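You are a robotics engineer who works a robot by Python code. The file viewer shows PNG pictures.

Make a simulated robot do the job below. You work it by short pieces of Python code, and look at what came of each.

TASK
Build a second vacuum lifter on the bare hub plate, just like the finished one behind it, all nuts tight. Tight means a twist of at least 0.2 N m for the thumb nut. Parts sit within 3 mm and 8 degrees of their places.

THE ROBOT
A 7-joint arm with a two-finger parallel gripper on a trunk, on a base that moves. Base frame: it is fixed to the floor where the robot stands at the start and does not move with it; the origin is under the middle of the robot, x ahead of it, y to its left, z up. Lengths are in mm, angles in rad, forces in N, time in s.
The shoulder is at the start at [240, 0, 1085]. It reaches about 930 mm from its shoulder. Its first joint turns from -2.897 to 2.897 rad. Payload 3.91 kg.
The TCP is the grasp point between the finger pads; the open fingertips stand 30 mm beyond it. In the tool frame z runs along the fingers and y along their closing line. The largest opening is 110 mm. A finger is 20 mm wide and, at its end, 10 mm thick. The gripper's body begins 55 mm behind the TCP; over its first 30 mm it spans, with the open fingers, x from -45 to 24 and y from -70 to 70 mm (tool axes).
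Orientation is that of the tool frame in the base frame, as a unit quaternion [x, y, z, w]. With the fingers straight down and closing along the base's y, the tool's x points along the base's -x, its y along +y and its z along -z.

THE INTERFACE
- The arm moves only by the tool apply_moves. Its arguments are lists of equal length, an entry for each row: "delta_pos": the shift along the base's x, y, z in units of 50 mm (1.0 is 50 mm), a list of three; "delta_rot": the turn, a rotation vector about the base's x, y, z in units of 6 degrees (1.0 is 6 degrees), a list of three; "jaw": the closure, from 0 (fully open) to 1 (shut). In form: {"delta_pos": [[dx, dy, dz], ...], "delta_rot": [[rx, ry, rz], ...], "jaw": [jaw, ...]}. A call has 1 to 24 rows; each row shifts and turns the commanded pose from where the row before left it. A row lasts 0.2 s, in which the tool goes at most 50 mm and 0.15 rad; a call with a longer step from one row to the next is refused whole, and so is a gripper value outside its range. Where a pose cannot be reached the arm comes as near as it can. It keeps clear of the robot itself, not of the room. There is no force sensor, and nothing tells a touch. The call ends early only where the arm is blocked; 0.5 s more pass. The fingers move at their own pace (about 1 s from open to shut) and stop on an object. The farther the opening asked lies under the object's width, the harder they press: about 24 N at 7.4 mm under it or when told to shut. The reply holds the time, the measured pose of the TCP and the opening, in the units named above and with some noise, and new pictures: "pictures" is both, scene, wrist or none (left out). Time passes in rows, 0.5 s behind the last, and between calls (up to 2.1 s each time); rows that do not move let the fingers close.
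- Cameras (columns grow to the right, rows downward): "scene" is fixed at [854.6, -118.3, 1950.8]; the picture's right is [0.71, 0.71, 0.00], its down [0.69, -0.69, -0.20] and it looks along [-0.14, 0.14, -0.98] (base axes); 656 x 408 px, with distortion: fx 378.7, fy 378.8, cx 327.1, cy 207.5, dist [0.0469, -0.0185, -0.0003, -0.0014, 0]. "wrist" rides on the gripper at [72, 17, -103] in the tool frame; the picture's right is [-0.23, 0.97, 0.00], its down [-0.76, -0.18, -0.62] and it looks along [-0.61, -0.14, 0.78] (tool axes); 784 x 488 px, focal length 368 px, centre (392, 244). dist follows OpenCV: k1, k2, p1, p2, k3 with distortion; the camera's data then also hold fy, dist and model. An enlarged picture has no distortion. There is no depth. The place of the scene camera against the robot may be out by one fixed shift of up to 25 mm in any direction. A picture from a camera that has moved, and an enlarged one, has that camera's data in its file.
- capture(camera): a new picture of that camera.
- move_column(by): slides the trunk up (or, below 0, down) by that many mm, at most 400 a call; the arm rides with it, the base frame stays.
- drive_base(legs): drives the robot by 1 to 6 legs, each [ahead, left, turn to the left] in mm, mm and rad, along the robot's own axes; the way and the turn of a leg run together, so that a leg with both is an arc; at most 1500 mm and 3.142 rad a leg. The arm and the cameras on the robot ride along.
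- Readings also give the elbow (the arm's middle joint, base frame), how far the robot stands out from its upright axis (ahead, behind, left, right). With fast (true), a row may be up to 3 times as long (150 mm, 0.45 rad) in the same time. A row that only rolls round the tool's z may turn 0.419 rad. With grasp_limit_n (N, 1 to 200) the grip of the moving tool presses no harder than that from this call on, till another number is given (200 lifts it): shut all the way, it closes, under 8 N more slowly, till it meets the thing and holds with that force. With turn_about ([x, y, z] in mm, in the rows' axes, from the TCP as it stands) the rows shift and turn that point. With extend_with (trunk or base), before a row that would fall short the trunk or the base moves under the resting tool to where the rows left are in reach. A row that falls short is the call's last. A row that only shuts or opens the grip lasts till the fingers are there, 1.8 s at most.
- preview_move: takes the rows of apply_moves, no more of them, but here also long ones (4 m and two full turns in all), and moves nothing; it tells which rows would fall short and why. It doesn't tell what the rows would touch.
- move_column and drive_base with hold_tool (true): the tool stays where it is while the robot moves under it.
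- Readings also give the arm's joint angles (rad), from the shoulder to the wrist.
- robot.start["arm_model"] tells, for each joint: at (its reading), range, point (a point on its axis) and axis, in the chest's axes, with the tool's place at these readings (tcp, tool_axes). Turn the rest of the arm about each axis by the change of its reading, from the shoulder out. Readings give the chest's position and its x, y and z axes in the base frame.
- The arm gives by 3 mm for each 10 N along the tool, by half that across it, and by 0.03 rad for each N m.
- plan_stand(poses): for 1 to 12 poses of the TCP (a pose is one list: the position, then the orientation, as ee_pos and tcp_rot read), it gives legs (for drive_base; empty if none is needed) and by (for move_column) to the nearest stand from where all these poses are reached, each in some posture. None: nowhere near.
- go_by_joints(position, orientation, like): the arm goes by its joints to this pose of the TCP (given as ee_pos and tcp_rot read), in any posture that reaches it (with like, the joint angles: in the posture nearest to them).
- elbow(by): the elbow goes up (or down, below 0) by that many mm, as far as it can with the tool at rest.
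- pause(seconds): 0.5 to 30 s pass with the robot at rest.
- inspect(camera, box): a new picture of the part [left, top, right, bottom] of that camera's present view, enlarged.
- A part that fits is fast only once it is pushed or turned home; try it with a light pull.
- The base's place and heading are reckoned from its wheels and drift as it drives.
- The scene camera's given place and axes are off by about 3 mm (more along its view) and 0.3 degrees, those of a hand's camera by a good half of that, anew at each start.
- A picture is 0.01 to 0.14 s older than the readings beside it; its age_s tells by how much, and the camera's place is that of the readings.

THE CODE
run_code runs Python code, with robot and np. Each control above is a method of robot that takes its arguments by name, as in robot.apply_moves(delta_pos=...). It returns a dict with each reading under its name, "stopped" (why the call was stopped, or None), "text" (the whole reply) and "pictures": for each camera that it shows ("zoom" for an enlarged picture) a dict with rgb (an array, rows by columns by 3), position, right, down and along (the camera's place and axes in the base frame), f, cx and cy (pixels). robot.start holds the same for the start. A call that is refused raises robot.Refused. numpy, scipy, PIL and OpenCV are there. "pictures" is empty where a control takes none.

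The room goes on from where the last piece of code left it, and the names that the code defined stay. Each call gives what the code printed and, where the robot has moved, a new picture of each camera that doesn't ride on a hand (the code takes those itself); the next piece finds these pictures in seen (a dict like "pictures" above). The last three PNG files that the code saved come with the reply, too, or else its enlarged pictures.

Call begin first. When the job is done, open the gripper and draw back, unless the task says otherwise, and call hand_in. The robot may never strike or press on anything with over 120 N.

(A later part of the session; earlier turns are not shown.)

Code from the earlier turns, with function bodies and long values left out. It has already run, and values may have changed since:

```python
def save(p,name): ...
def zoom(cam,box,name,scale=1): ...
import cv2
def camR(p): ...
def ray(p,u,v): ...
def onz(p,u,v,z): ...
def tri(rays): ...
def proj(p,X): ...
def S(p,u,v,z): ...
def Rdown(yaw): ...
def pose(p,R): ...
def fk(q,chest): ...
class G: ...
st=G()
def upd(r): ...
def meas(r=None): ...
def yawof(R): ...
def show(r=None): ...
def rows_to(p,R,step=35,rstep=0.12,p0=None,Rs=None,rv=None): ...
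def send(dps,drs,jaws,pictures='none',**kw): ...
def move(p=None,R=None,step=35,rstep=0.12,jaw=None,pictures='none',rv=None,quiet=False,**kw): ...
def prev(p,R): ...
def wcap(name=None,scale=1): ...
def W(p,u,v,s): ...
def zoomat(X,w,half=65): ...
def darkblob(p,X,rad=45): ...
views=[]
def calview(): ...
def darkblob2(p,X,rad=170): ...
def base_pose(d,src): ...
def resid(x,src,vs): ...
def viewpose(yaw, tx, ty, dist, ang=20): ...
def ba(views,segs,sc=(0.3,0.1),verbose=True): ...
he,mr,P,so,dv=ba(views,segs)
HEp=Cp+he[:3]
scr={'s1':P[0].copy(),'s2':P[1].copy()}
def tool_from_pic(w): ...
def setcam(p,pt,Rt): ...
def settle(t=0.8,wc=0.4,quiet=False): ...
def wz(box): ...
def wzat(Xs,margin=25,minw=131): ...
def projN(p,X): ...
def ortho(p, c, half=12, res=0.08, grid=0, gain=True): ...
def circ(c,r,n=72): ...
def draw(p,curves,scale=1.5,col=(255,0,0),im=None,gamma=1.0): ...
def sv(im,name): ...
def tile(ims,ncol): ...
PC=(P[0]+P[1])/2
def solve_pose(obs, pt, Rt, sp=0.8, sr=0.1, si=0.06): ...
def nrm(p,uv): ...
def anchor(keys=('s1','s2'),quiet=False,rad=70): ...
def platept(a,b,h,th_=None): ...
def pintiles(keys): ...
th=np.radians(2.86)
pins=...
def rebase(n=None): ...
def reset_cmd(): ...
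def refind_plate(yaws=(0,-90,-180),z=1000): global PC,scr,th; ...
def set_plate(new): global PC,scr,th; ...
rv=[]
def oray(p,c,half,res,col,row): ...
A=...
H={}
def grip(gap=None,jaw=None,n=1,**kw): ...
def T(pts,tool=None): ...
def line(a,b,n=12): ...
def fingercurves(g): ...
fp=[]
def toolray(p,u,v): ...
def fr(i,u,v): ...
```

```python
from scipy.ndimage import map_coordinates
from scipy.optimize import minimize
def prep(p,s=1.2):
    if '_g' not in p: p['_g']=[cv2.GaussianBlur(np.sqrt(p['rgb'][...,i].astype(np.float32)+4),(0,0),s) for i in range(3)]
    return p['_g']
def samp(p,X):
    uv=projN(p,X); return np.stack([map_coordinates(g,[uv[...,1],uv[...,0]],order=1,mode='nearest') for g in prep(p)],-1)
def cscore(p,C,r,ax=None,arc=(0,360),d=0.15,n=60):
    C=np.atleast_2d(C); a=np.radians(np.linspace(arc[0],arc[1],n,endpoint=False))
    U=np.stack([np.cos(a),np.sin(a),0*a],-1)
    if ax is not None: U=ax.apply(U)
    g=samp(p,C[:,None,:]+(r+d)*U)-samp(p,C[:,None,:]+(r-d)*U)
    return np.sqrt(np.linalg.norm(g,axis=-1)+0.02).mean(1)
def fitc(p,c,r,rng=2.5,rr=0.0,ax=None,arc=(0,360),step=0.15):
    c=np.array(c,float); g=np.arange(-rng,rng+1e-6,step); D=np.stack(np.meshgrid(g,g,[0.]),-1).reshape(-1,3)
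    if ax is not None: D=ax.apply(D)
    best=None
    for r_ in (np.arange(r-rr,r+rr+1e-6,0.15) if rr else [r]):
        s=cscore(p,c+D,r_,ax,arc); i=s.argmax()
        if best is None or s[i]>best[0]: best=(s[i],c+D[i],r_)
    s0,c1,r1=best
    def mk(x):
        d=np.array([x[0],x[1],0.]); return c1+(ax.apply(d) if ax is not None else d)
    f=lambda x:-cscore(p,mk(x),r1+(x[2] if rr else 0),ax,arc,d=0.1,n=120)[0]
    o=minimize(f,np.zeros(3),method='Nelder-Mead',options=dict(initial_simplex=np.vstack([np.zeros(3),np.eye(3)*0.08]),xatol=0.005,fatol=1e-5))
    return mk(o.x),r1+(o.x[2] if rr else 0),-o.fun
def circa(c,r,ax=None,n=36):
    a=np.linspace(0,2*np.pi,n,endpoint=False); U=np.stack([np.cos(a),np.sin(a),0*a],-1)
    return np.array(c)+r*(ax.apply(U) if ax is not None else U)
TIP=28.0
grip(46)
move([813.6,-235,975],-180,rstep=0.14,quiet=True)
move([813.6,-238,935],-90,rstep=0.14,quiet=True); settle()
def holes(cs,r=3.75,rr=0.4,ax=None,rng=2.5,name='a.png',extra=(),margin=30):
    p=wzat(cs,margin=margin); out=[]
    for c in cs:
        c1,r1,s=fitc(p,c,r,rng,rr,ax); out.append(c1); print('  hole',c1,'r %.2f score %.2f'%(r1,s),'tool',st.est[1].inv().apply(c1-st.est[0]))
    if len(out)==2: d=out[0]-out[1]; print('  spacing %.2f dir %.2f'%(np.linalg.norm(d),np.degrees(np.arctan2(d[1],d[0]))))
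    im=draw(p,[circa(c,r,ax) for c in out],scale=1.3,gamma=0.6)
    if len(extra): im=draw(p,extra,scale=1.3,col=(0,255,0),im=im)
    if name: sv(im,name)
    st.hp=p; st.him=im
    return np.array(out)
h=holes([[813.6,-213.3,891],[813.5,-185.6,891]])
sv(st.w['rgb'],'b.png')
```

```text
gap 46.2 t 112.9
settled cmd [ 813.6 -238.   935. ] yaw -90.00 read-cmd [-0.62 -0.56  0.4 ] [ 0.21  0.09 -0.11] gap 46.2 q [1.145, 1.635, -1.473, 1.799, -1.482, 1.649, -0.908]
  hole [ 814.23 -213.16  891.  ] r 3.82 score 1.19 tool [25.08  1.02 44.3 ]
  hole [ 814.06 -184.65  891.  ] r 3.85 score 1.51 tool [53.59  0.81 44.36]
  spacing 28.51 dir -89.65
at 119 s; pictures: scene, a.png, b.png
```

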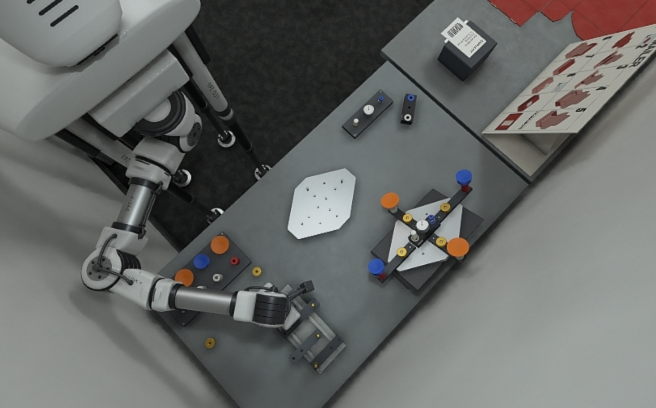

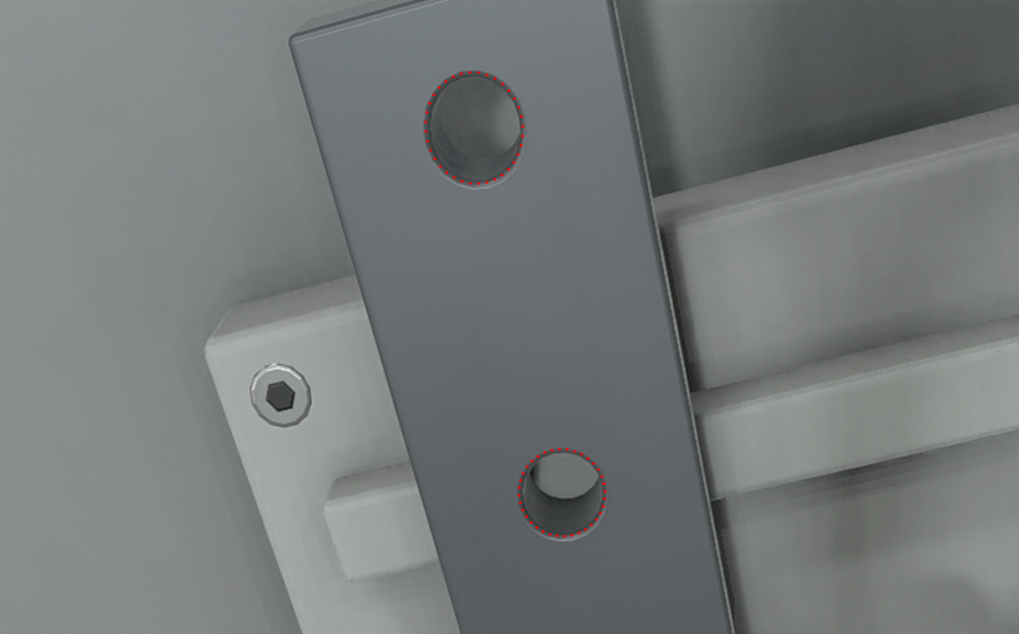

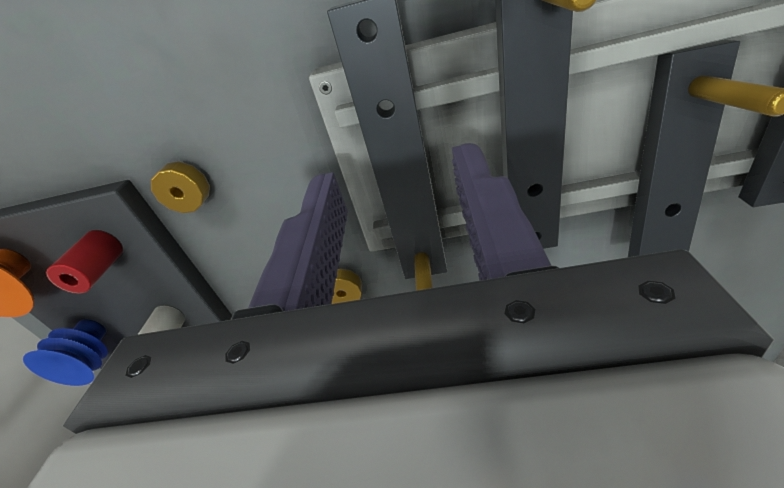

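```python
move([814.4,-238,914.5],-89.65,step=12,quiet=True); settle()
h=holes([[814.2,-213.2,892],[814.0,-184.9,892]],name='a.png',margin=20)
print(st.est[0])
sv(st.w['rgb'],'b.png')
```

```text
settled cmd [ 814.4 -238.   914.5] yaw -89.65 read-cmd [ 0.31 -0.83 -0.65] [ 0.18  0.14 -0.04] gap 46.2 q [1.145, 1.609, -1.508, 1.803, -1.515, 1.621, -0.915]
  hole [ 814.43 -213.6   892.  ] r 3.68 score 1.25 tool [24.85  0.01 22.16]
  hole [ 814.38 -184.97  892.  ] r 3.83 score 1.59 tool [53.49  0.13 22.21]
  spacing 28.63 dir -89.91
[ 814.59 -238.5   914.11]
at 121 s; pictures: scene, a.png, b.png
```

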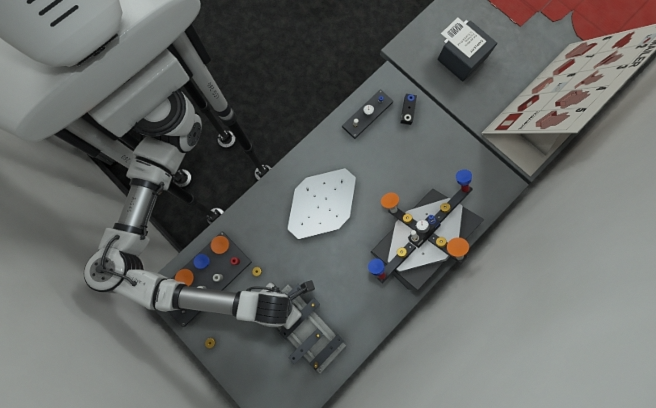

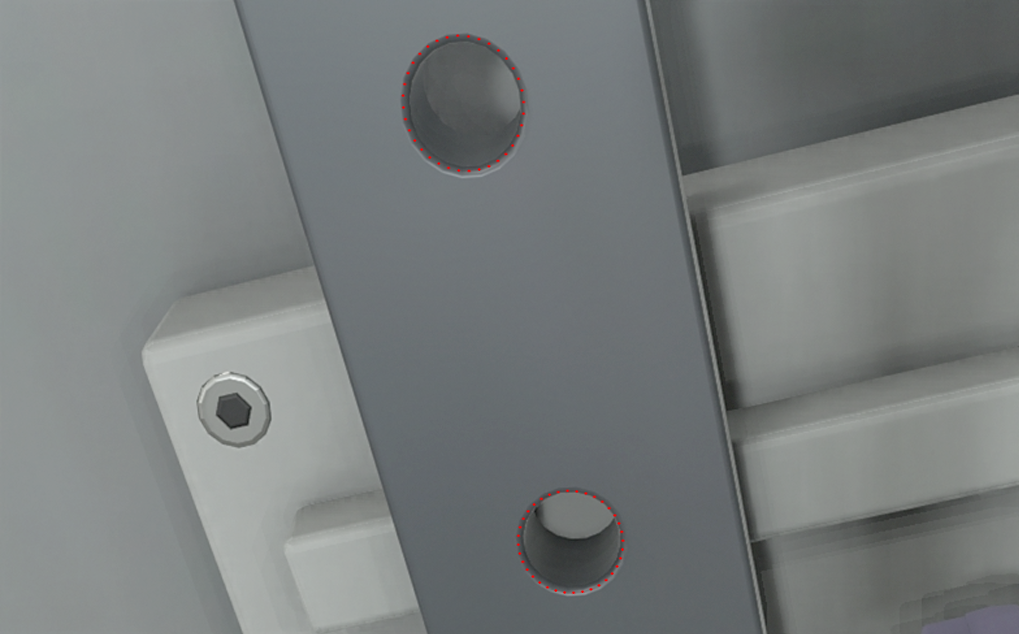

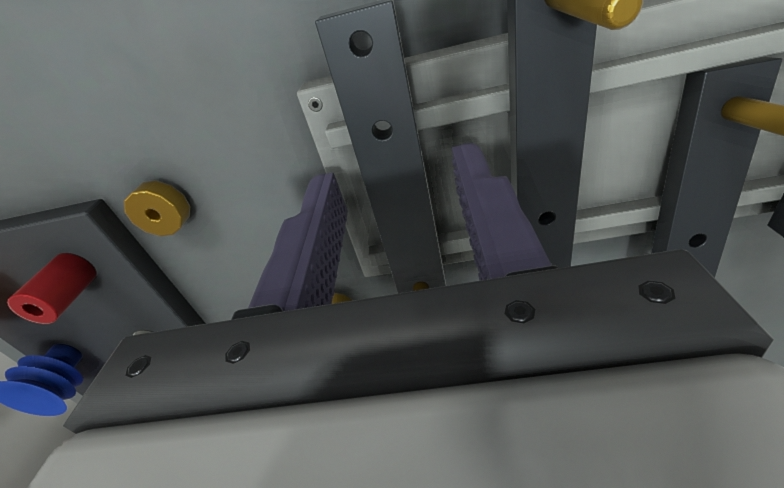

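```python
grip(jaw=1.0); settle()
h=holes([[814.2,-213.2,892],[814.0,-184.9,892]],name=None,margin=20)
ht=np.array([st.est[1].inv().apply(c-st.est[0]) for c in h])
move(st.p+[0,0,20],step=7,quiet=True); settle()
h=holes(T(ht),name='a.png',margin=20)
ims=[]
for c in h:
    p=wzat(c); ims.append(ortho(p,c,6,0.025,grid=1))
sv(tile(ims,2),'b.png')
```

```text
gap 23.3 t 121.6
settled cmd [ 814.4 -238.   914.5] yaw -89.65 read-cmd [ 0.34 -0.86 -0.62] [ 0.16  0.15 -0.04] gap 23.3 q [1.143, 1.611, -1.508, 1.803, -1.515, 1.623, -0.915]
  hole [ 814.3  -213.44  892.  ] r 3.79 score 1.25 tool [25.04 -0.12 22.17]
  hole [ 814.09 -185.01  892.  ] r 3.83 score 1.59 tool [53.47 -0.17 22.22]
  spacing 28.43 dir -89.58
settled cmd [ 814.4 -238.   934.5] yaw -89.65 read-cmd [-0.04 -0.31  0.44] [ 0.22  0.09 -0.04] gap 23.3 q [1.143, 1.635, -1.477, 1.799, -1.482, 1.646, -0.915]
  hole [ 814.05 -213.11  912.65] r 3.77 score 1.29 tool [25.03 -0.16 22.17]
  hole [ 813.87 -184.67  912.67] r 3.83 score 1.58 tool [53.46 -0.18 22.22]
  spacing 28.44 dir -89.63
at 124 s; pictures: scene, a.png, b.png
```

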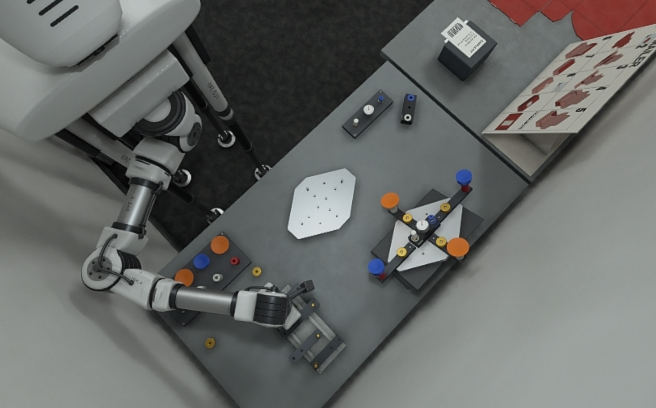

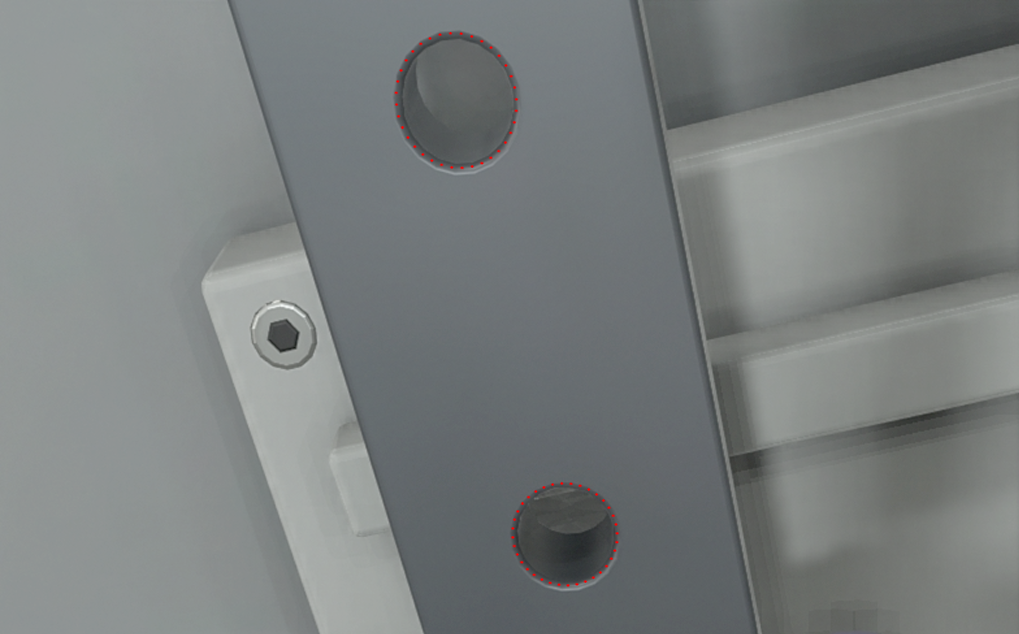

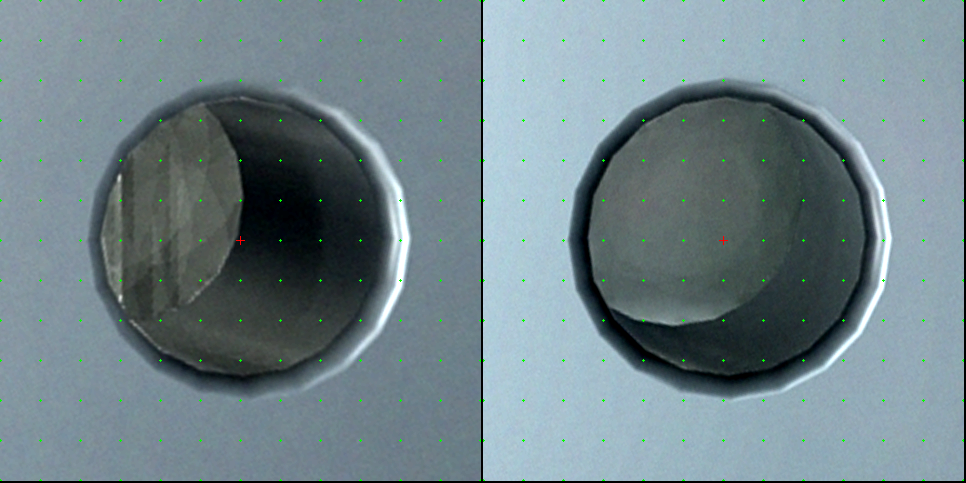

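```python
def ppt(k,h=None): a,b,hh=pins[k]; return platept(a,b,hh if h is None else h)
def fitmulti(p,c,parts,rng=2.0,step=0.15,ax=None):
    # parts: (dz,r,arc or None,weight)
    c=np.array(c,float); g=np.arange(-rng,rng+1e-6,step); D=np.stack(np.meshgrid(g,g,[0.]),-1).reshape(-1,3)
    zz=np.array([0,0,1.])
    if ax is not None: D=ax.apply(D); zz=ax.apply(zz)
    def sc(C,d,n): return sum(w*cscore(p,C+dz*zz,r,ax,arc or (0,360),d=d,n=n) for dz,r,arc,w in parts)/sum(q[3] for q in parts)
    s=sc(c+D,0.13,48); c1=c+D[s.argmax()]
    def mk(x):
        d=np.array([x[0],x[1],0.]); return c1+(ax.apply(d) if ax is not None else d)
    o=minimize(lambda x:-sc(np.atleast_2d(mk(x)),0.1,100)[0],np.zeros(2),method='Nelder-Mead',options=dict(initial_simplex=np.vstack([np.zeros(2),np.eye(2)*0.08]),xatol=0.005,fatol=1e-5))
    return mk(o.x),-o.fun
def fararc(p,c,w=80):
    d=np.array(c)-p['position']; a=np.degrees(np.arctan2(d[1],d[0])); return (a-w,a+w)
def neararc(p,c,w=80):
    a=fararc(p,c,w); return (a[0]+180,a[1]+180)
def crop(p,im,X,size,scale=1): return cv2.getRectSubPix(im,(size,size),tuple(map(float,(proj(p,X)+.5)*scale-.5)))
def seepin(k,rng=2.0):
    X=ppt(k); p=wzat(X); h=pins[k][2]
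    if k[0]=='s': parts=[(0,2.05,None,1),(-1.0,3.0,fararc(p,X),0.6)]
    else: parts=[(0,1.55,None,1),(-2.0,2.9,fararc(p,X),0.5),(-h,3.0,neararc(p,X),0.7)]
    c,s=fitmulti(p,X,parts,rng)
    im=draw(p,[circa(c+[0,0,q[0]],q[1],n=20) for q in parts],scale=1,gamma=0.7)
    return (X,nrm(p,proj(p,c))),c,s,crop(p,im,X-[0,0,3],260)
def anchor2(keys,name='a.png',quiet=False):
    obs=[];tl=[]
    for k in keys:
        if k in scr:
            X=scr[k]; u,v=proj(st.w,X)
            if not(10<u<774 and 10<v<478): print('  ',k,'out of view'); continue
            p=wzat(X); c,s=fitmulti(p,X,[(0,4.2,None,1),(0,1.8,None,1)],2.5)
            uv,n=darkblob2(p,c,25); c2=onz(p,*uv,X[2])
            if np.isfinite(c2).all() and np.linalg.norm(c2-c)<0.4: c=c2
            else: print('  blob differs',c2-c)
            o=(X,nrm(p,proj(p,c))); im=crop(p,draw(p,[circa(c,4.2,n=20),[c]],scale=1,gamma=0.7),X,260)
        else: o,c,s,im=seepin(k); X=o[0]
        obs.append(o); tl.append(im)
        if not quiet: print('  ',k,'off',c-X,'score %.2f'%s)
    p,R,x,e=solve_pose(obs,*st.est,si=0.1); st.est=(p,R); st.w=setcam(st.w,p,R)
    print('  anchored',x,'res %.2f'%e,' true-cmd',p-st.p,np.degrees((R*st.R.inv()).as_rotvec()))
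    st.atiles=tl
    if name: sv(tile(tl,len(tl)),name)
def want(hs,hp,S_,P_,ztop,yaw0):
    # tool pose (vertical) that puts in-hand hs,hp over S_,P_
    R=Rdown(yaw0); a=R.apply(np.array(hp)-hs); b=np.array(P_)-S_
    d=np.degrees(np.arctan2(b[1],b[0])-np.arctan2(a[1],a[0])); d=(d+180)%360-180
    R=Rdown(yaw0+d); mid=(np.array(S_)+P_)/2; mid[2]=ztop
    return mid-R.apply((np.array(hs)+hp)/2),R
hs=np.array([24.98,-0.10,21.7]); hp=np.array([53.37,-0.07,21.7])
pw,Rw=want(hs,hp,ppt('sD'),ppt('pD'),PC[2]+22.1+3+10,-90); print(pw,yawof(Rw))
move([814.4,-238,990],step=20,quiet=True)
move([pw[0]-22,pw[1],990],Rw,step=25,quiet=True)
move(pw+[-22,0,0],Rw,step=15,quiet=True); settle()
anchor2(['sD','pD','s2']); sv(st.w['rgb'],'b.png')
```

```text
[691.5  -77.55 931.38] -87.0124818292916
settled cmd [669.5  -77.55 931.38] yaw -87.01 read-cmd [-0.67 -0.3  -1.41] [-0.02  0.32  0.07] gap 23.3 q [1.058, 1.67, -1.461, 2.335, -1.417, 1.583, -0.342]
   sD off [-0.38  2.19  0.  ] score 1.52
   pD off [-0.7   1.28  0.  ] score 0.80
   s2 out of view
  anchored [ 0.27 -1.06  2.75  0.05 -0.06 -0.1 ] res 0.22  true-cmd [-0.13 -1.23  1.9 ] [ 0.03  0.14 -0.06]
at 129 s; pictures: scene, a.png, b.png
```

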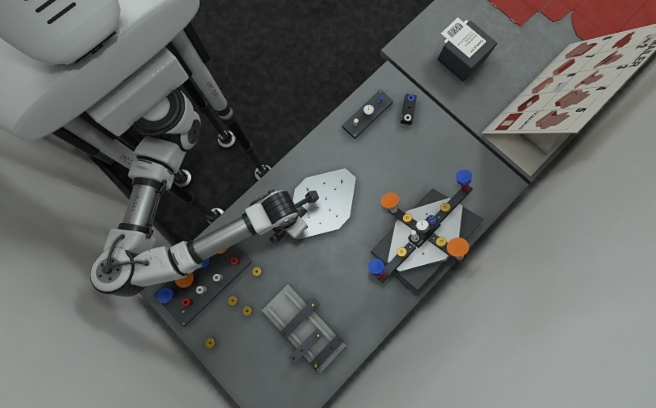

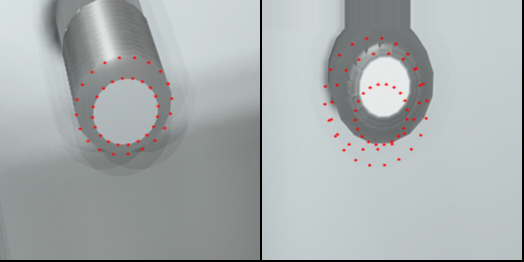

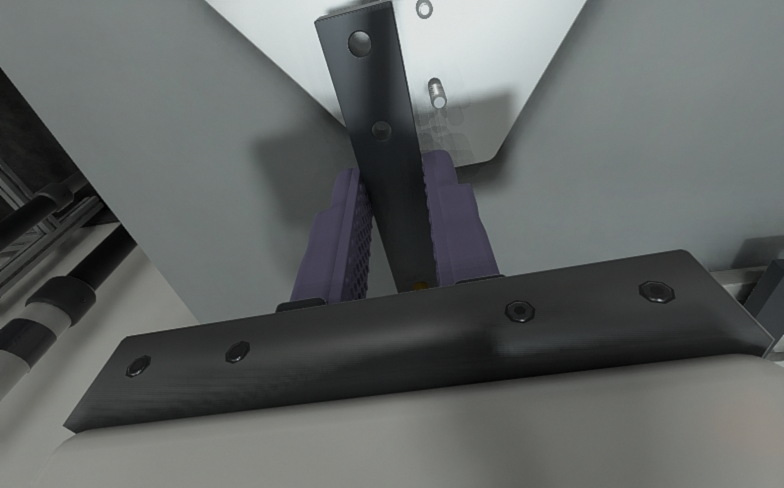

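```python
settle()
for k in ['sD','pD']:
    o,c,s,im=seepin(k,4.0); print(k,c-o[0],s)
def anchor2(keys,name='a.png',quiet=False,rng=4.0,sp=1.0):
    obs=[];tl=[]
    for k in keys:
        X=scr[k] if k in scr else ppt(k); u,v=proj(st.w,X)
        if not(6<u<778 and 6<v<482): print('  ',k,'out of view'); continue
        if k in scr:
            p=wzat(X); c,s=fitmulti(p,X,[(0,4.2,None,1),(0,1.8,None,1)],rng)
            uv,n=darkblob2(p,c,25); c2=onz(p,*uv,X[2])
            if np.isfinite(c2).all() and np.linalg.norm(c2-c)<0.4: c=c2
            else: print('  blob differs',c2-c)
            o=(X,nrm(p,proj(p,c))); im=crop(p,draw(p,[circa(c,4.2,n=20),[c]],scale=1,gamma=0.7),X,260)
        else: o,c,s,im=seepin(k,rng)
        obs.append(o); tl.append(im)
        if not quiet: print('  ',k,'off',c-X,'score %.2f'%s)
    p,R,x,e=solve_pose(obs,*st.est,si=0.1,sp=sp); st.est=(p,R); st.w=setcam(st.w,p,R)
    print('  anchored',x,'res %.2f'%e,' true-cmd',p-st.p,np.degrees((R*st.R.inv()).as_rotvec()))
    st.atiles=tl
    if name: sv(tile(tl,len(tl)),name)
anchor2(['sD','pD'])
print(st.last['text'])
print(fk(np.array(st.last['joint angles']),np.array(st.last['chest position']))[0])
```

```text
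settled cmd [669.5  -77.55 931.38] yaw -87.01 read-cmd [-0.67 -0.3  -1.36] [-0.02  0.32  0.07] gap 23.3 q [1.058, 1.67, -1.461, 2.335, -1.417, 1.583, -0.342]
sD [-0.38  2.19  0.  ] 1.513113021850586
pD [-0.33  2.58  0.  ] 1.7966902256011963
   sD off [-0.38  2.19  0.  ] score 1.52
   pD off [-0.33  2.58  0.  ] score 1.78
  anchored [ 0.43 -2.62 -1.12 -0.04  0.01  0.01] res 0.09  true-cmd [ 0.02 -2.8  -1.94] [-0.05  0.2   0.05]
clock: 130.1
ee_pos: [669.6, -77.3, 929.4]
tcp_rot: [0.688, 0.726, -0.002, -0.002]
finger_gap: 23.3
joint angles: [1.058, 1.67, -1.461, 2.335, -1.417, 1.583, -0.342]
elbow: [536.5, -413.0, 1124.6]
trunk travel left (down, up): [-600.0, 83.0]
robot x, y, heading: [91.1, -116.9, -0.003]
stands out: [638.0, 340.0, 340.0, 358.0]
chest position: [230.4, -119.2, 1087.7]
chest axes: [[1.0, 0.0, -0.0001], [0.0, 1.0, 0.0], [0.0001, 0.0, 1.0]]
[670.69 -78.61 931.1 ]
at 130 s; pictures: scene, a.png
```

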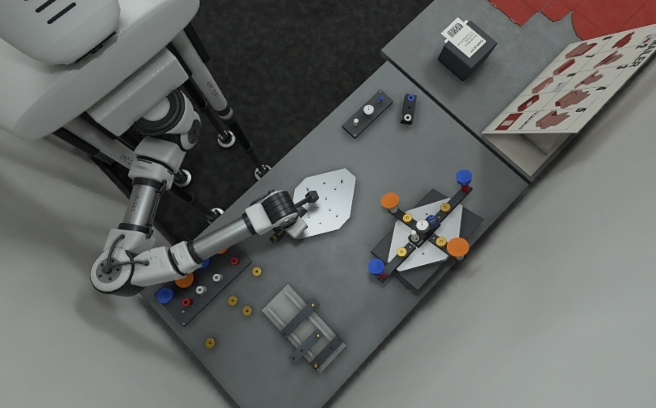

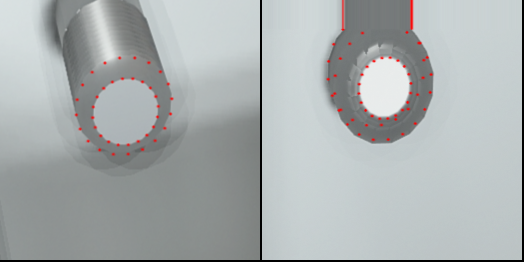

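```python
def goto_true(pw,Rw,step=12,**kw):
    p,R=st.est
    dR=Rw*R.inv()
    return move(st.p+(np.array(pw)-p),dR*st.R,step=step,quiet=True,**kw)
def carry_est():
    # estimate = previous anchored estimate + commanded change
    pass
def mark():
    st.off=(st.est[0]-st.p, st.est[1]*st.R.inv())
def settle_rel(t=0.8):
    settle(t); pe=st.p+st.off[0]; Re=st.off[1]*st.R
    st.est=(pe,Re); st.w=setcam(st.w,pe,Re)
def armview(hs,hp,S,Pn,name='a.png'):
    cs=T([hs,hp]); p=wzat(cs,margin=22)
    im=draw(p,[circa(c,4.0) for c in cs]+[circa(c-[0,0,9.5],3.5,n=18) for c in cs],scale=1.6,gamma=0.6)
    im=draw(p,[circa(ppt(S),2.05,n=24),circa(ppt(S)-[0,0,1],3,n=24),circa(ppt(Pn),1.55,n=24),circa(ppt(Pn)-[0,0,2],2.9,n=24)],scale=1.6,col=(0,255,0),im=im)
    sv(tile([crop(p,im,c,500,1.6) for c in cs],2),name); return p
mark(); goto_true(pw,Rw); settle_rel()
armview(hs,hp,'sD','pD'); sv(st.w['rgb'],'b.png')
```

```text
settled cmd [691.48 -74.75 933.31] yaw -87.06 read-cmd [ 0.76 -2.02 -0.15] [ 0.05 -0.03  0.13] gap 23.3 q [1.03, 1.674, -1.466, 2.272, -1.428, 1.583, -0.377]
at 132 s; pictures: scene, a.png, b.png
```

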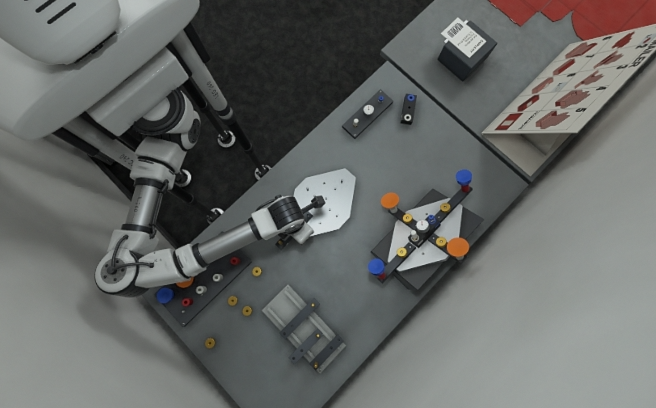

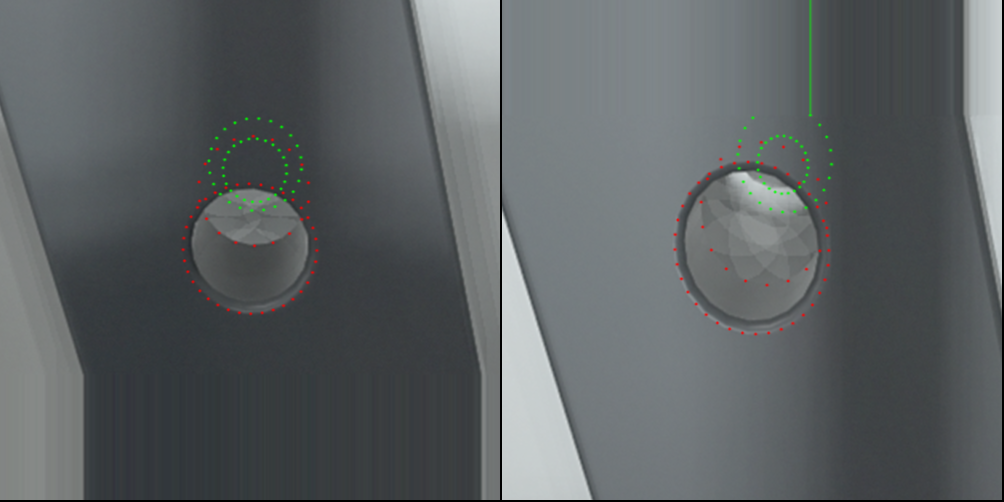

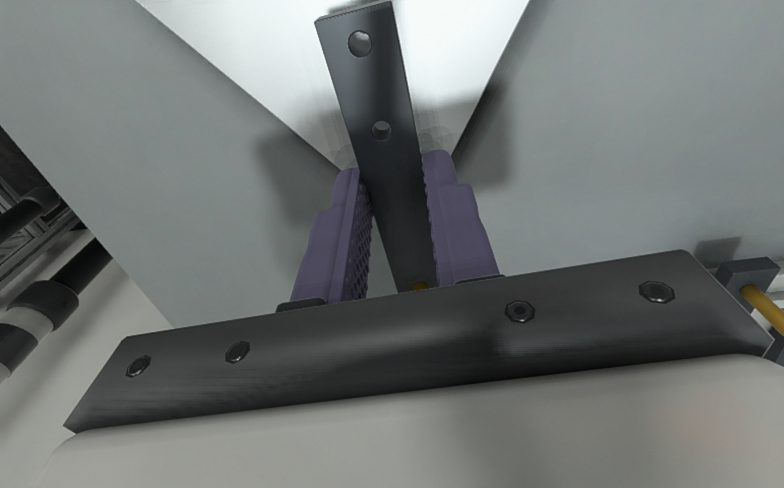

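```python
PC0=(P[0]+P[1])/2; th0=np.radians(2.86)
def pp0(ab,h=0):
    ab=np.asarray(ab,float); c,s=np.cos(th0),np.sin(th0)
    return PC0+np.stack([ab[...,0]*c-ab[...,1]*s,ab[...,0]*s+ab[...,1]*c,0*ab[...,0]+h],-1)
def ppn(ab,h=0):
    ab=np.asarray(ab,float); c,s=np.cos(th),np.sin(th)
    return PC+np.stack([ab[...,0]*c-ab[...,1]*s,ab[...,0]*s+ab[...,1]*c,0*ab[...,0]+h],-1)
# rough octagon
oc=np.array([[88,24],[24,125],[-24,125],[-88,24],[-88,-24],[-24,-125],[24,-125],[88,-24]],float)
def edgepts(p,A,B,rng=2.5,n=20,t0=0.12,t1=0.88):
    t=np.linspace(t0,t1,n)[:,None]; M=A+(B-A)*t; e=(B-A)/np.linalg.norm(B-A); nn=np.array([e[1],-e[0],0])
    s=np.arange(-rng,rng,0.05); X=M[:,None,:]+s[None,:,None]*nn
    uv=projN(p,X); ok=((uv[...,0]>2)&(uv[...,0]<p['rgb'].shape[1]-3)&(uv[...,1]>2)&(uv[...,1]<p['rgb'].shape[0]-3)).all(1)
    g=samp(p,X).mean(-1); dg=np.abs(g[:,4:]-g[:,:-4]); i=dg.argmax(1)
    return t[:,0],s[i+2],dg.max(1),ok,nn
for i in range(8):
    A,B=pp0(oc[i]),pp0(oc[(i+1)%8]); res=[]
    for d in views:
        p=d['wc']; t,s,m,ok,nn=edgepts(p,A,B,4)
        if (p['position']-(A+B)/2)@nn>-5: continue
        ok&=m>0.25
        if ok.sum()<12: continue
        co=np.polyfit(t[ok],s[ok],1); r=np.abs(np.polyval(co,t[ok])-s[ok]).max()
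        if r<0.45: res.append([co[1],co[0]+co[1]])
    print(i,oc[i],len(res),np.mean(res,0) if res else None,np.std(res,0) if res else None)
```

```text
0 [88. 24.] 4 [ 0.18 -1.28] [0.18 0.42]
1 [ 24. 125.] 3 [0.58 0.65] [0.23 0.31]
2 [-24. 125.] 3 [-1.39  0.35] [0.42 0.69]
3 [-88.  24.] 4 [0.72 0.79] [0.12 0.3 ]
4 [-88. -24.] 6 [ 0.67 -1.07] [0.59 0.2 ]
5 [ -24. -125.] 5 [0.7  0.73] [0.25 0.3 ]
6 [  24. -125.] 3 [-1.67  0.21] [0.04 0.1 ]
7 [ 88. -24.] 5 [0.05 0.13] [0.21 0.2 ]
at 132 s; pictures: none, as the robot has not moved
```

```python
def mkline(i,o0,o1):
    A,B=oc[i],oc[(i+1)%8]; e=(B-A)/np.linalg.norm(B-A); n=np.array([e[1],-e[0]]); return A+o0*n,B+o1*n
EO=[(0.33,-1.33),(0.66,0.66),(-1.33,0.33),(0.4,0.4),(0.33,-1.33),(0.66,0.66),(-1.33,0.33),(0.4,0.4)]
EL=[mkline(i,*EO[i]) for i in range(8)]
p=wz([120,0,600,299])
for i in (4,6):
    t,s,m,ok,nn=edgepts(p,ppn(EL[i][0]),ppn(EL[i][1]),4,n=30,t0=0.05,t1=0.95); ok&=m>0.25
    print(i,nn,t[ok],s[ok])
sv(draw(p,[line(ppn(a),ppn(b),40) for a,b in EL],scale=1.5),'a.png')
ims=[]
for c in T([hs,hp]):
    q=wzat(c); ims.append(ortho(q,c,6,0.025,grid=1))
sv(tile(ims,2),'b.png')
```

```text
4 [-0.81 -0.59  0.  ] [0.11 0.14 0.17 0.21 0.24 0.27 0.3  0.33 0.36 0.39 0.42 0.45 0.48 0.52 0.55 0.58 0.61 0.64 0.67 0.7  0.73 0.76 0.79 0.83 0.86 0.89] [-1.75 -1.75 -1.65 -1.7  -1.65 -1.65 -1.65 -1.65 -1.55 -1.6  -1.6  -1.55 -1.55 -1.55 -1.55 -1.55 -1.55 -1.4  -1.25 -1.2  -1.2  -1.15 -1.2  -1.2
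 -1.   -1.1 ]
6 [ 0.86 -0.5   0.  ] [0.05 0.08 0.11 0.14 0.17 0.21 0.24 0.27 0.3  0.33 0.36 0.39 0.42 0.45 0.48 0.52 0.55 0.58] [-1.1  -1.6  -1.5  -1.5  -1.55 -1.4  -1.45 -1.45 -1.4  -1.6  -1.75 -1.85 -1.85 -1.9  -1.85 -1.8  -1.85 -1.8 ]
at 132 s; pictures: a.png, b.png
```

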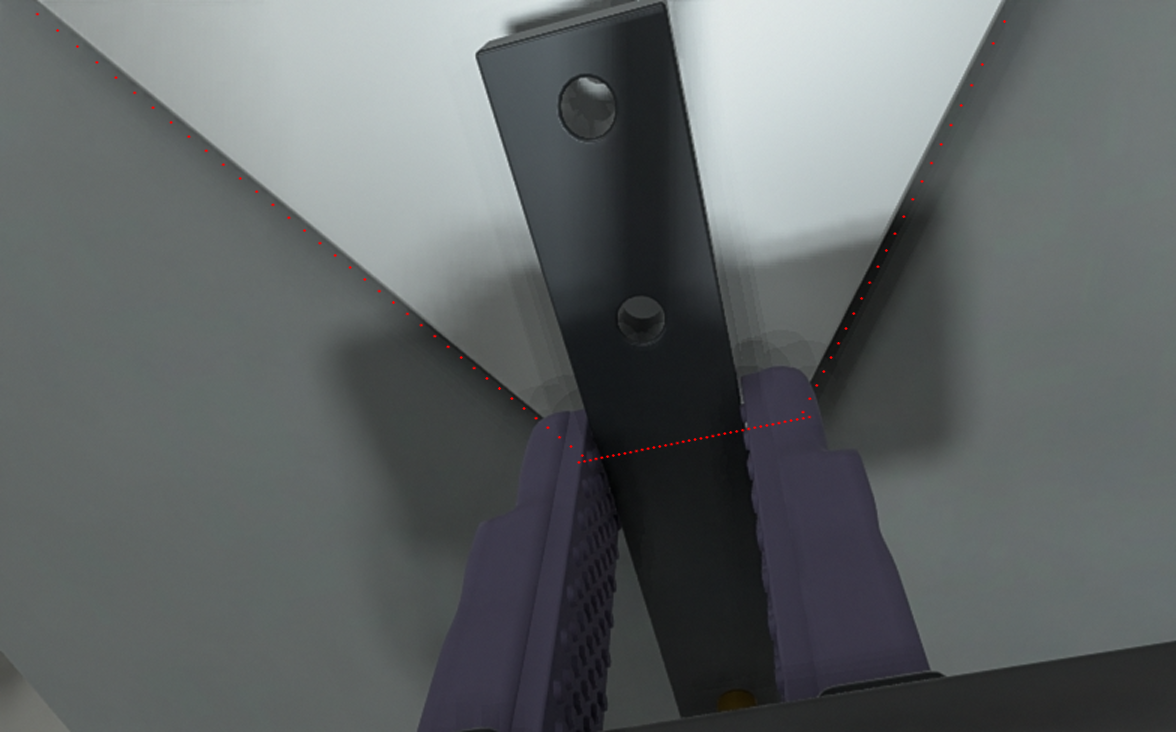

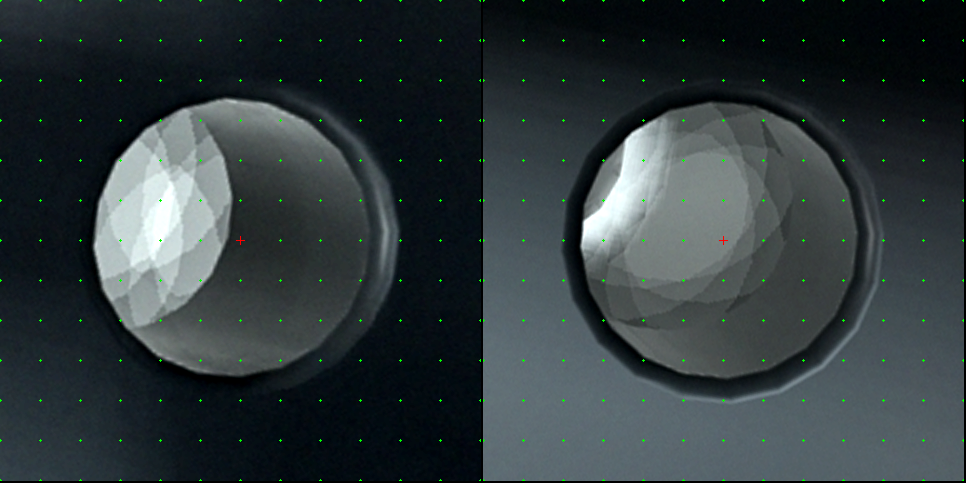

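```python
st.off=(st.off[0]+np.array([0.3,-0.2,3.0]),st.off[1])
def holeview(hs,hp,S,Pn,name='a.png'):
    ims=[]
    for c,k in zip(T([hs,hp]),(S,Pn)):
        q=wzat(c); im=ortho(q,c,7,0.025)
        def mp(X,col):
            for Y in X:
                o=q['position']; Z=o+(Y-o)*(c[2]-o[2])/(Y[2]-o[2]); cv2.circle(im,(int(round((7-(Z[1]-c[1]))/0.025)),int(round((7-(Z[0]-c[0]))/0.025))),2,col,-1)
        mp(circa(c,4.0),(255,0,0))
        if k[0]=='s': mp(circa(ppt(k),2.05,n=24),(0,255,0)); mp(circa(ppt(k)-[0,0,1],3,n=24),(0,255,0))
        else: mp(circa(ppt(k),1.55,n=24),(0,255,0)); mp(circa(ppt(k)-[0,0,2],2.9,n=24),(0,255,0))
        ims.append(im)
    sv(tile(ims,2),name)
move(st.p+[-0.3,0.2,-4],step=3,quiet=True); settle_rel(); print(st.est[0])
holeview(hs,hp,'sD','pD')
```

```text
settled cmd [691.18 -74.55 929.31] yaw -87.06 read-cmd [ 0.19 -1.41  1.  ] [ 0.   -0.06  0.15] gap 23.3 q [1.026, 1.67, -1.475, 2.274, -1.436, 1.578, -0.372]
[691.5  -77.55 930.38]
at 133 s; pictures: scene, a.png
```

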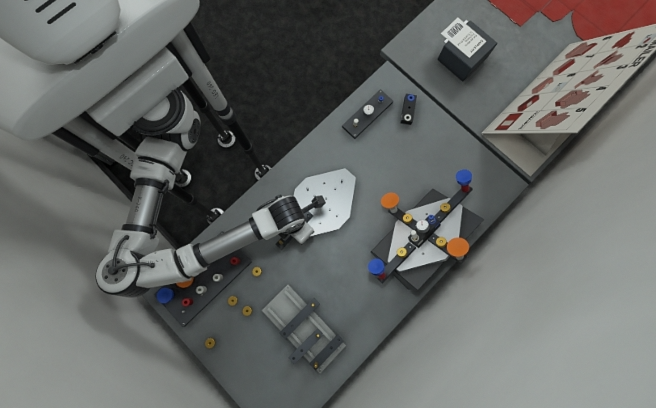

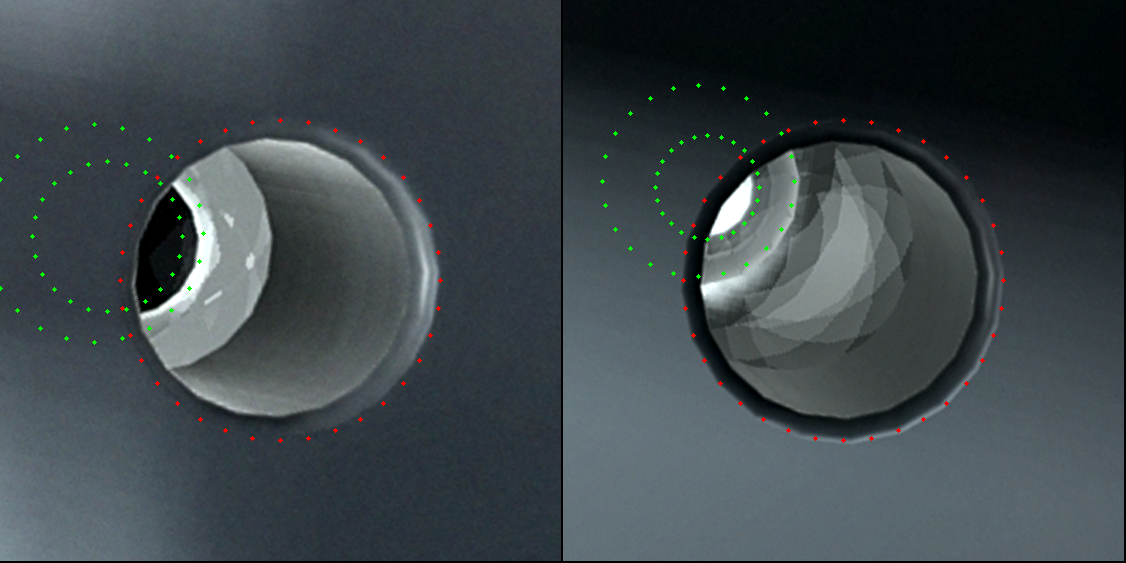

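```python
move(st.p+[0,0,-7],step=2,quiet=True); settle_rel(); print(st.est[0])
holeview(hs,hp,'sD','pD')
```

```text
settled cmd [691.18 -74.55 922.31] yaw -87.06 read-cmd [-0.58 -1.38  0.24] [ 0.01 -0.03  0.14] gap 23.3 q [1.025, 1.663, -1.492, 2.278, -1.454, 1.569, -0.37]
[691.5  -77.55 923.38]
at 135 s; pictures: scene, a.png
```

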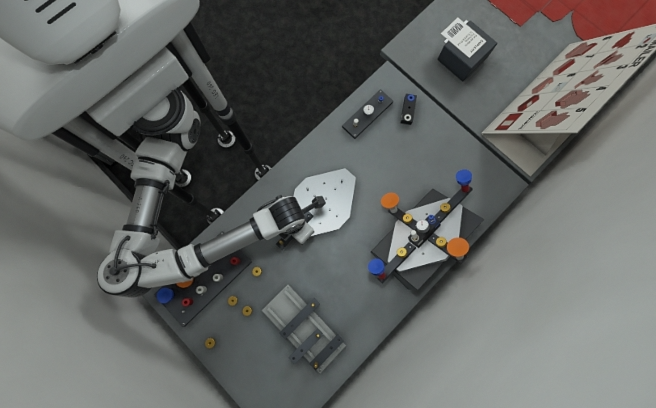

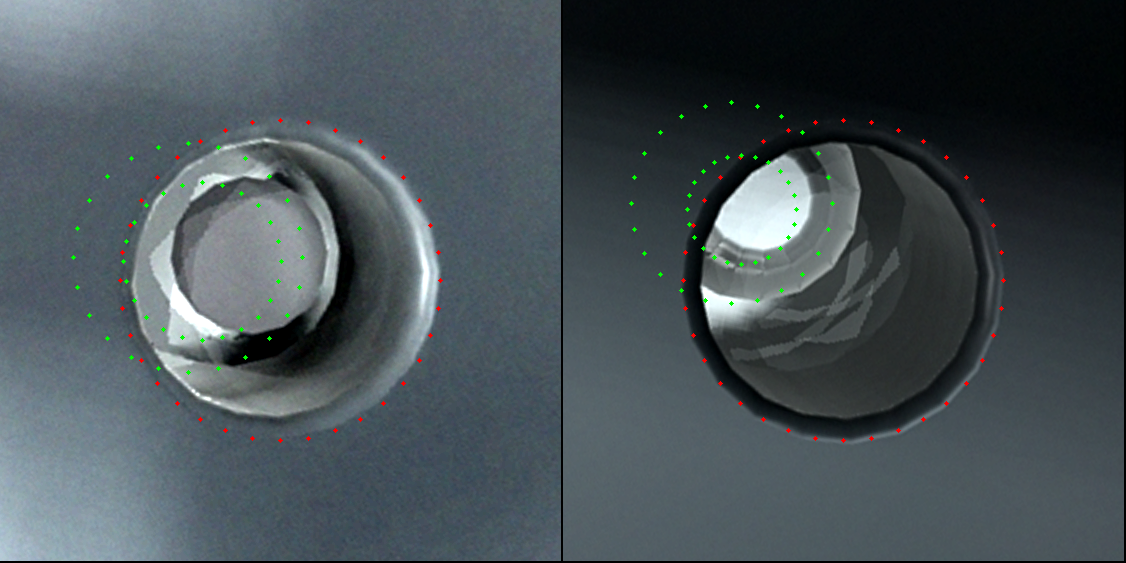

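```python
st.off=(st.off[0]+np.array([-0.1,0.2,-2.7]),st.off[1])
move(st.p+[0,0,-10],step=2.5,quiet=True); settle_rel(); print(st.est[0])
holeview(hs,hp,'sD','pD')
p=wz([120,0,600,299])
for i in (4,6):
    t,s,m,ok,nn=edgepts(p,ppn(EL[i][0]),ppn(EL[i][1]),4,n=15,t0=0.05,t1=0.95); ok&=m>0.25
    print(i,nn,t[ok],s[ok])
sv(draw(p,[line(ppn(a),ppn(b),40) for a,b in EL],scale=1.5),'b.png')
```

```text
settled cmd [691.18 -74.55 912.31] yaw -87.06 read-cmd [-0.5  -1.38  1.2 ] [ 0.16 -0.08  0.22] gap 23.3 q [1.026, 1.651, -1.513, 2.278, -1.475, 1.557, -0.372]
[691.4  -77.35 910.68]
4 [-0.81 -0.59  0.  ] [0.18 0.24 0.31 0.37 0.44 0.5  0.56 0.63 0.69 0.76 0.82 0.89] [-1.75 -1.7  -1.7  -1.65 -1.6  -1.55 -1.55 -1.4  -1.15 -1.15 -1.1  -1.  ]
6 [ 0.86 -0.5   0.  ] [0.05 0.11 0.18 0.24 0.31 0.37 0.44 0.5  0.56] [-1.05 -1.8  -1.85 -1.8  -1.85 -2.1  -2.2  -2.2  -2.15]
at 137 s; pictures: scene, a.png, b.png
```

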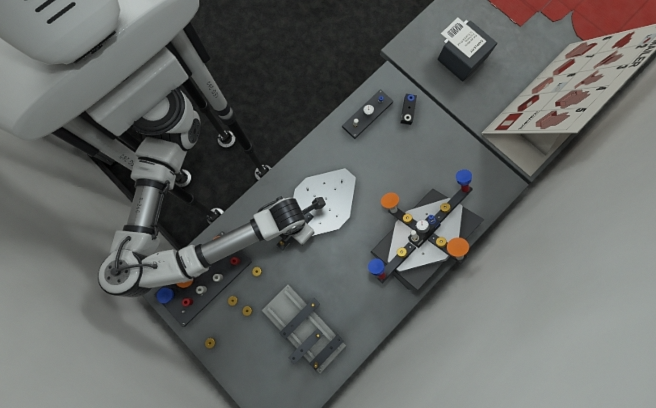

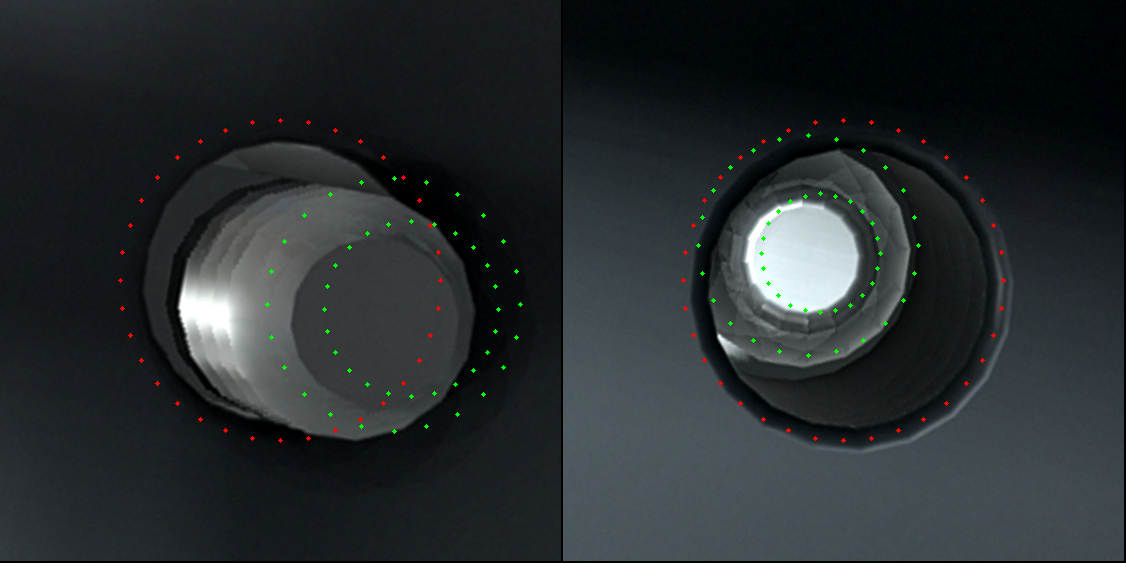

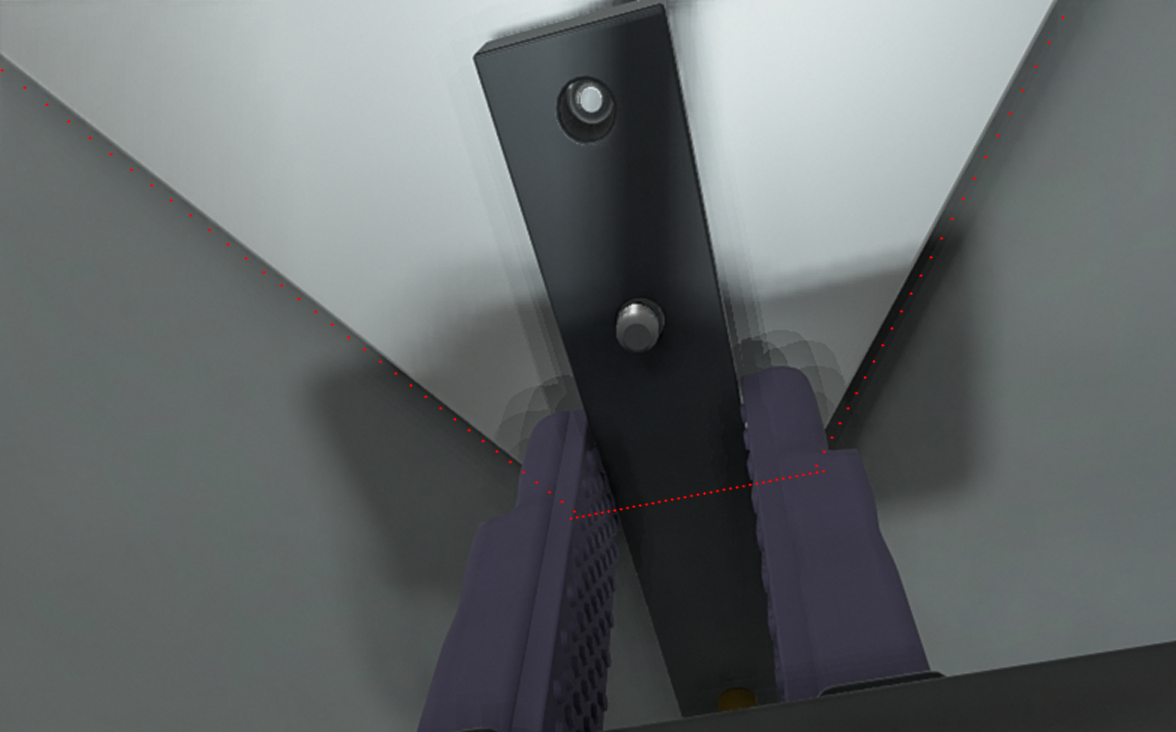

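```python
st.off=(st.off[0]+np.array([0.1,-0.2,2.0]),st.off[1])
move(st.p+[0.3,-0.1,-6],step=2,quiet=True); settle_rel(); print(st.est[0])
holeview(hs,hp,'sD','pD')
grip(44); settle_rel()
holeview(hs,hp,'sD','pD','b.png')
move(st.p+[0,0,60],step=15,quiet=True); settle()
anchor2(['sD','pD','s2'],name='c.png')
```

```text
settled cmd [691.48 -74.65 906.31] yaw -87.06 read-cmd [ 0.88 -1.28  4.09] [-0.   -0.25  0.13] gap 23.3 q [1.026, 1.649, -1.522, 2.281, -1.487, 1.552, -0.368]
[691.8  -77.65 906.68]
gap 44.3 t 139.6
settled cmd [691.48 -74.65 906.31] yaw -87.06 read-cmd [-0.71 -1.29 -0.18] [-0.2   0.12  0.09] gap 44.3 q [1.021, 1.648, -1.536, 2.278, -1.492, 1.552, -0.367]
settled cmd [691.48 -74.65 966.31] yaw -87.06 read-cmd [ 0.17 -1.48 -0.48] [-0.19  0.16  0.1 ] gap 44.3 q [1.021, 1.717, -1.377, 2.248, -1.337, 1.63, -0.377]
   sD off [-0.21  1.4   0.  ] score 1.25
   pD off [-0.21  1.38  0.  ] score 1.11
   s2 out of view
  anchored [ 0.21 -1.33  0.18 -0.02 -0.   -0.  ] res 0.01  true-cmd [ 0.32 -2.21 -0.11] [-0.13  0.09  0.06]
at 142 s; pictures: scene, a.png, b.png, c.png
```

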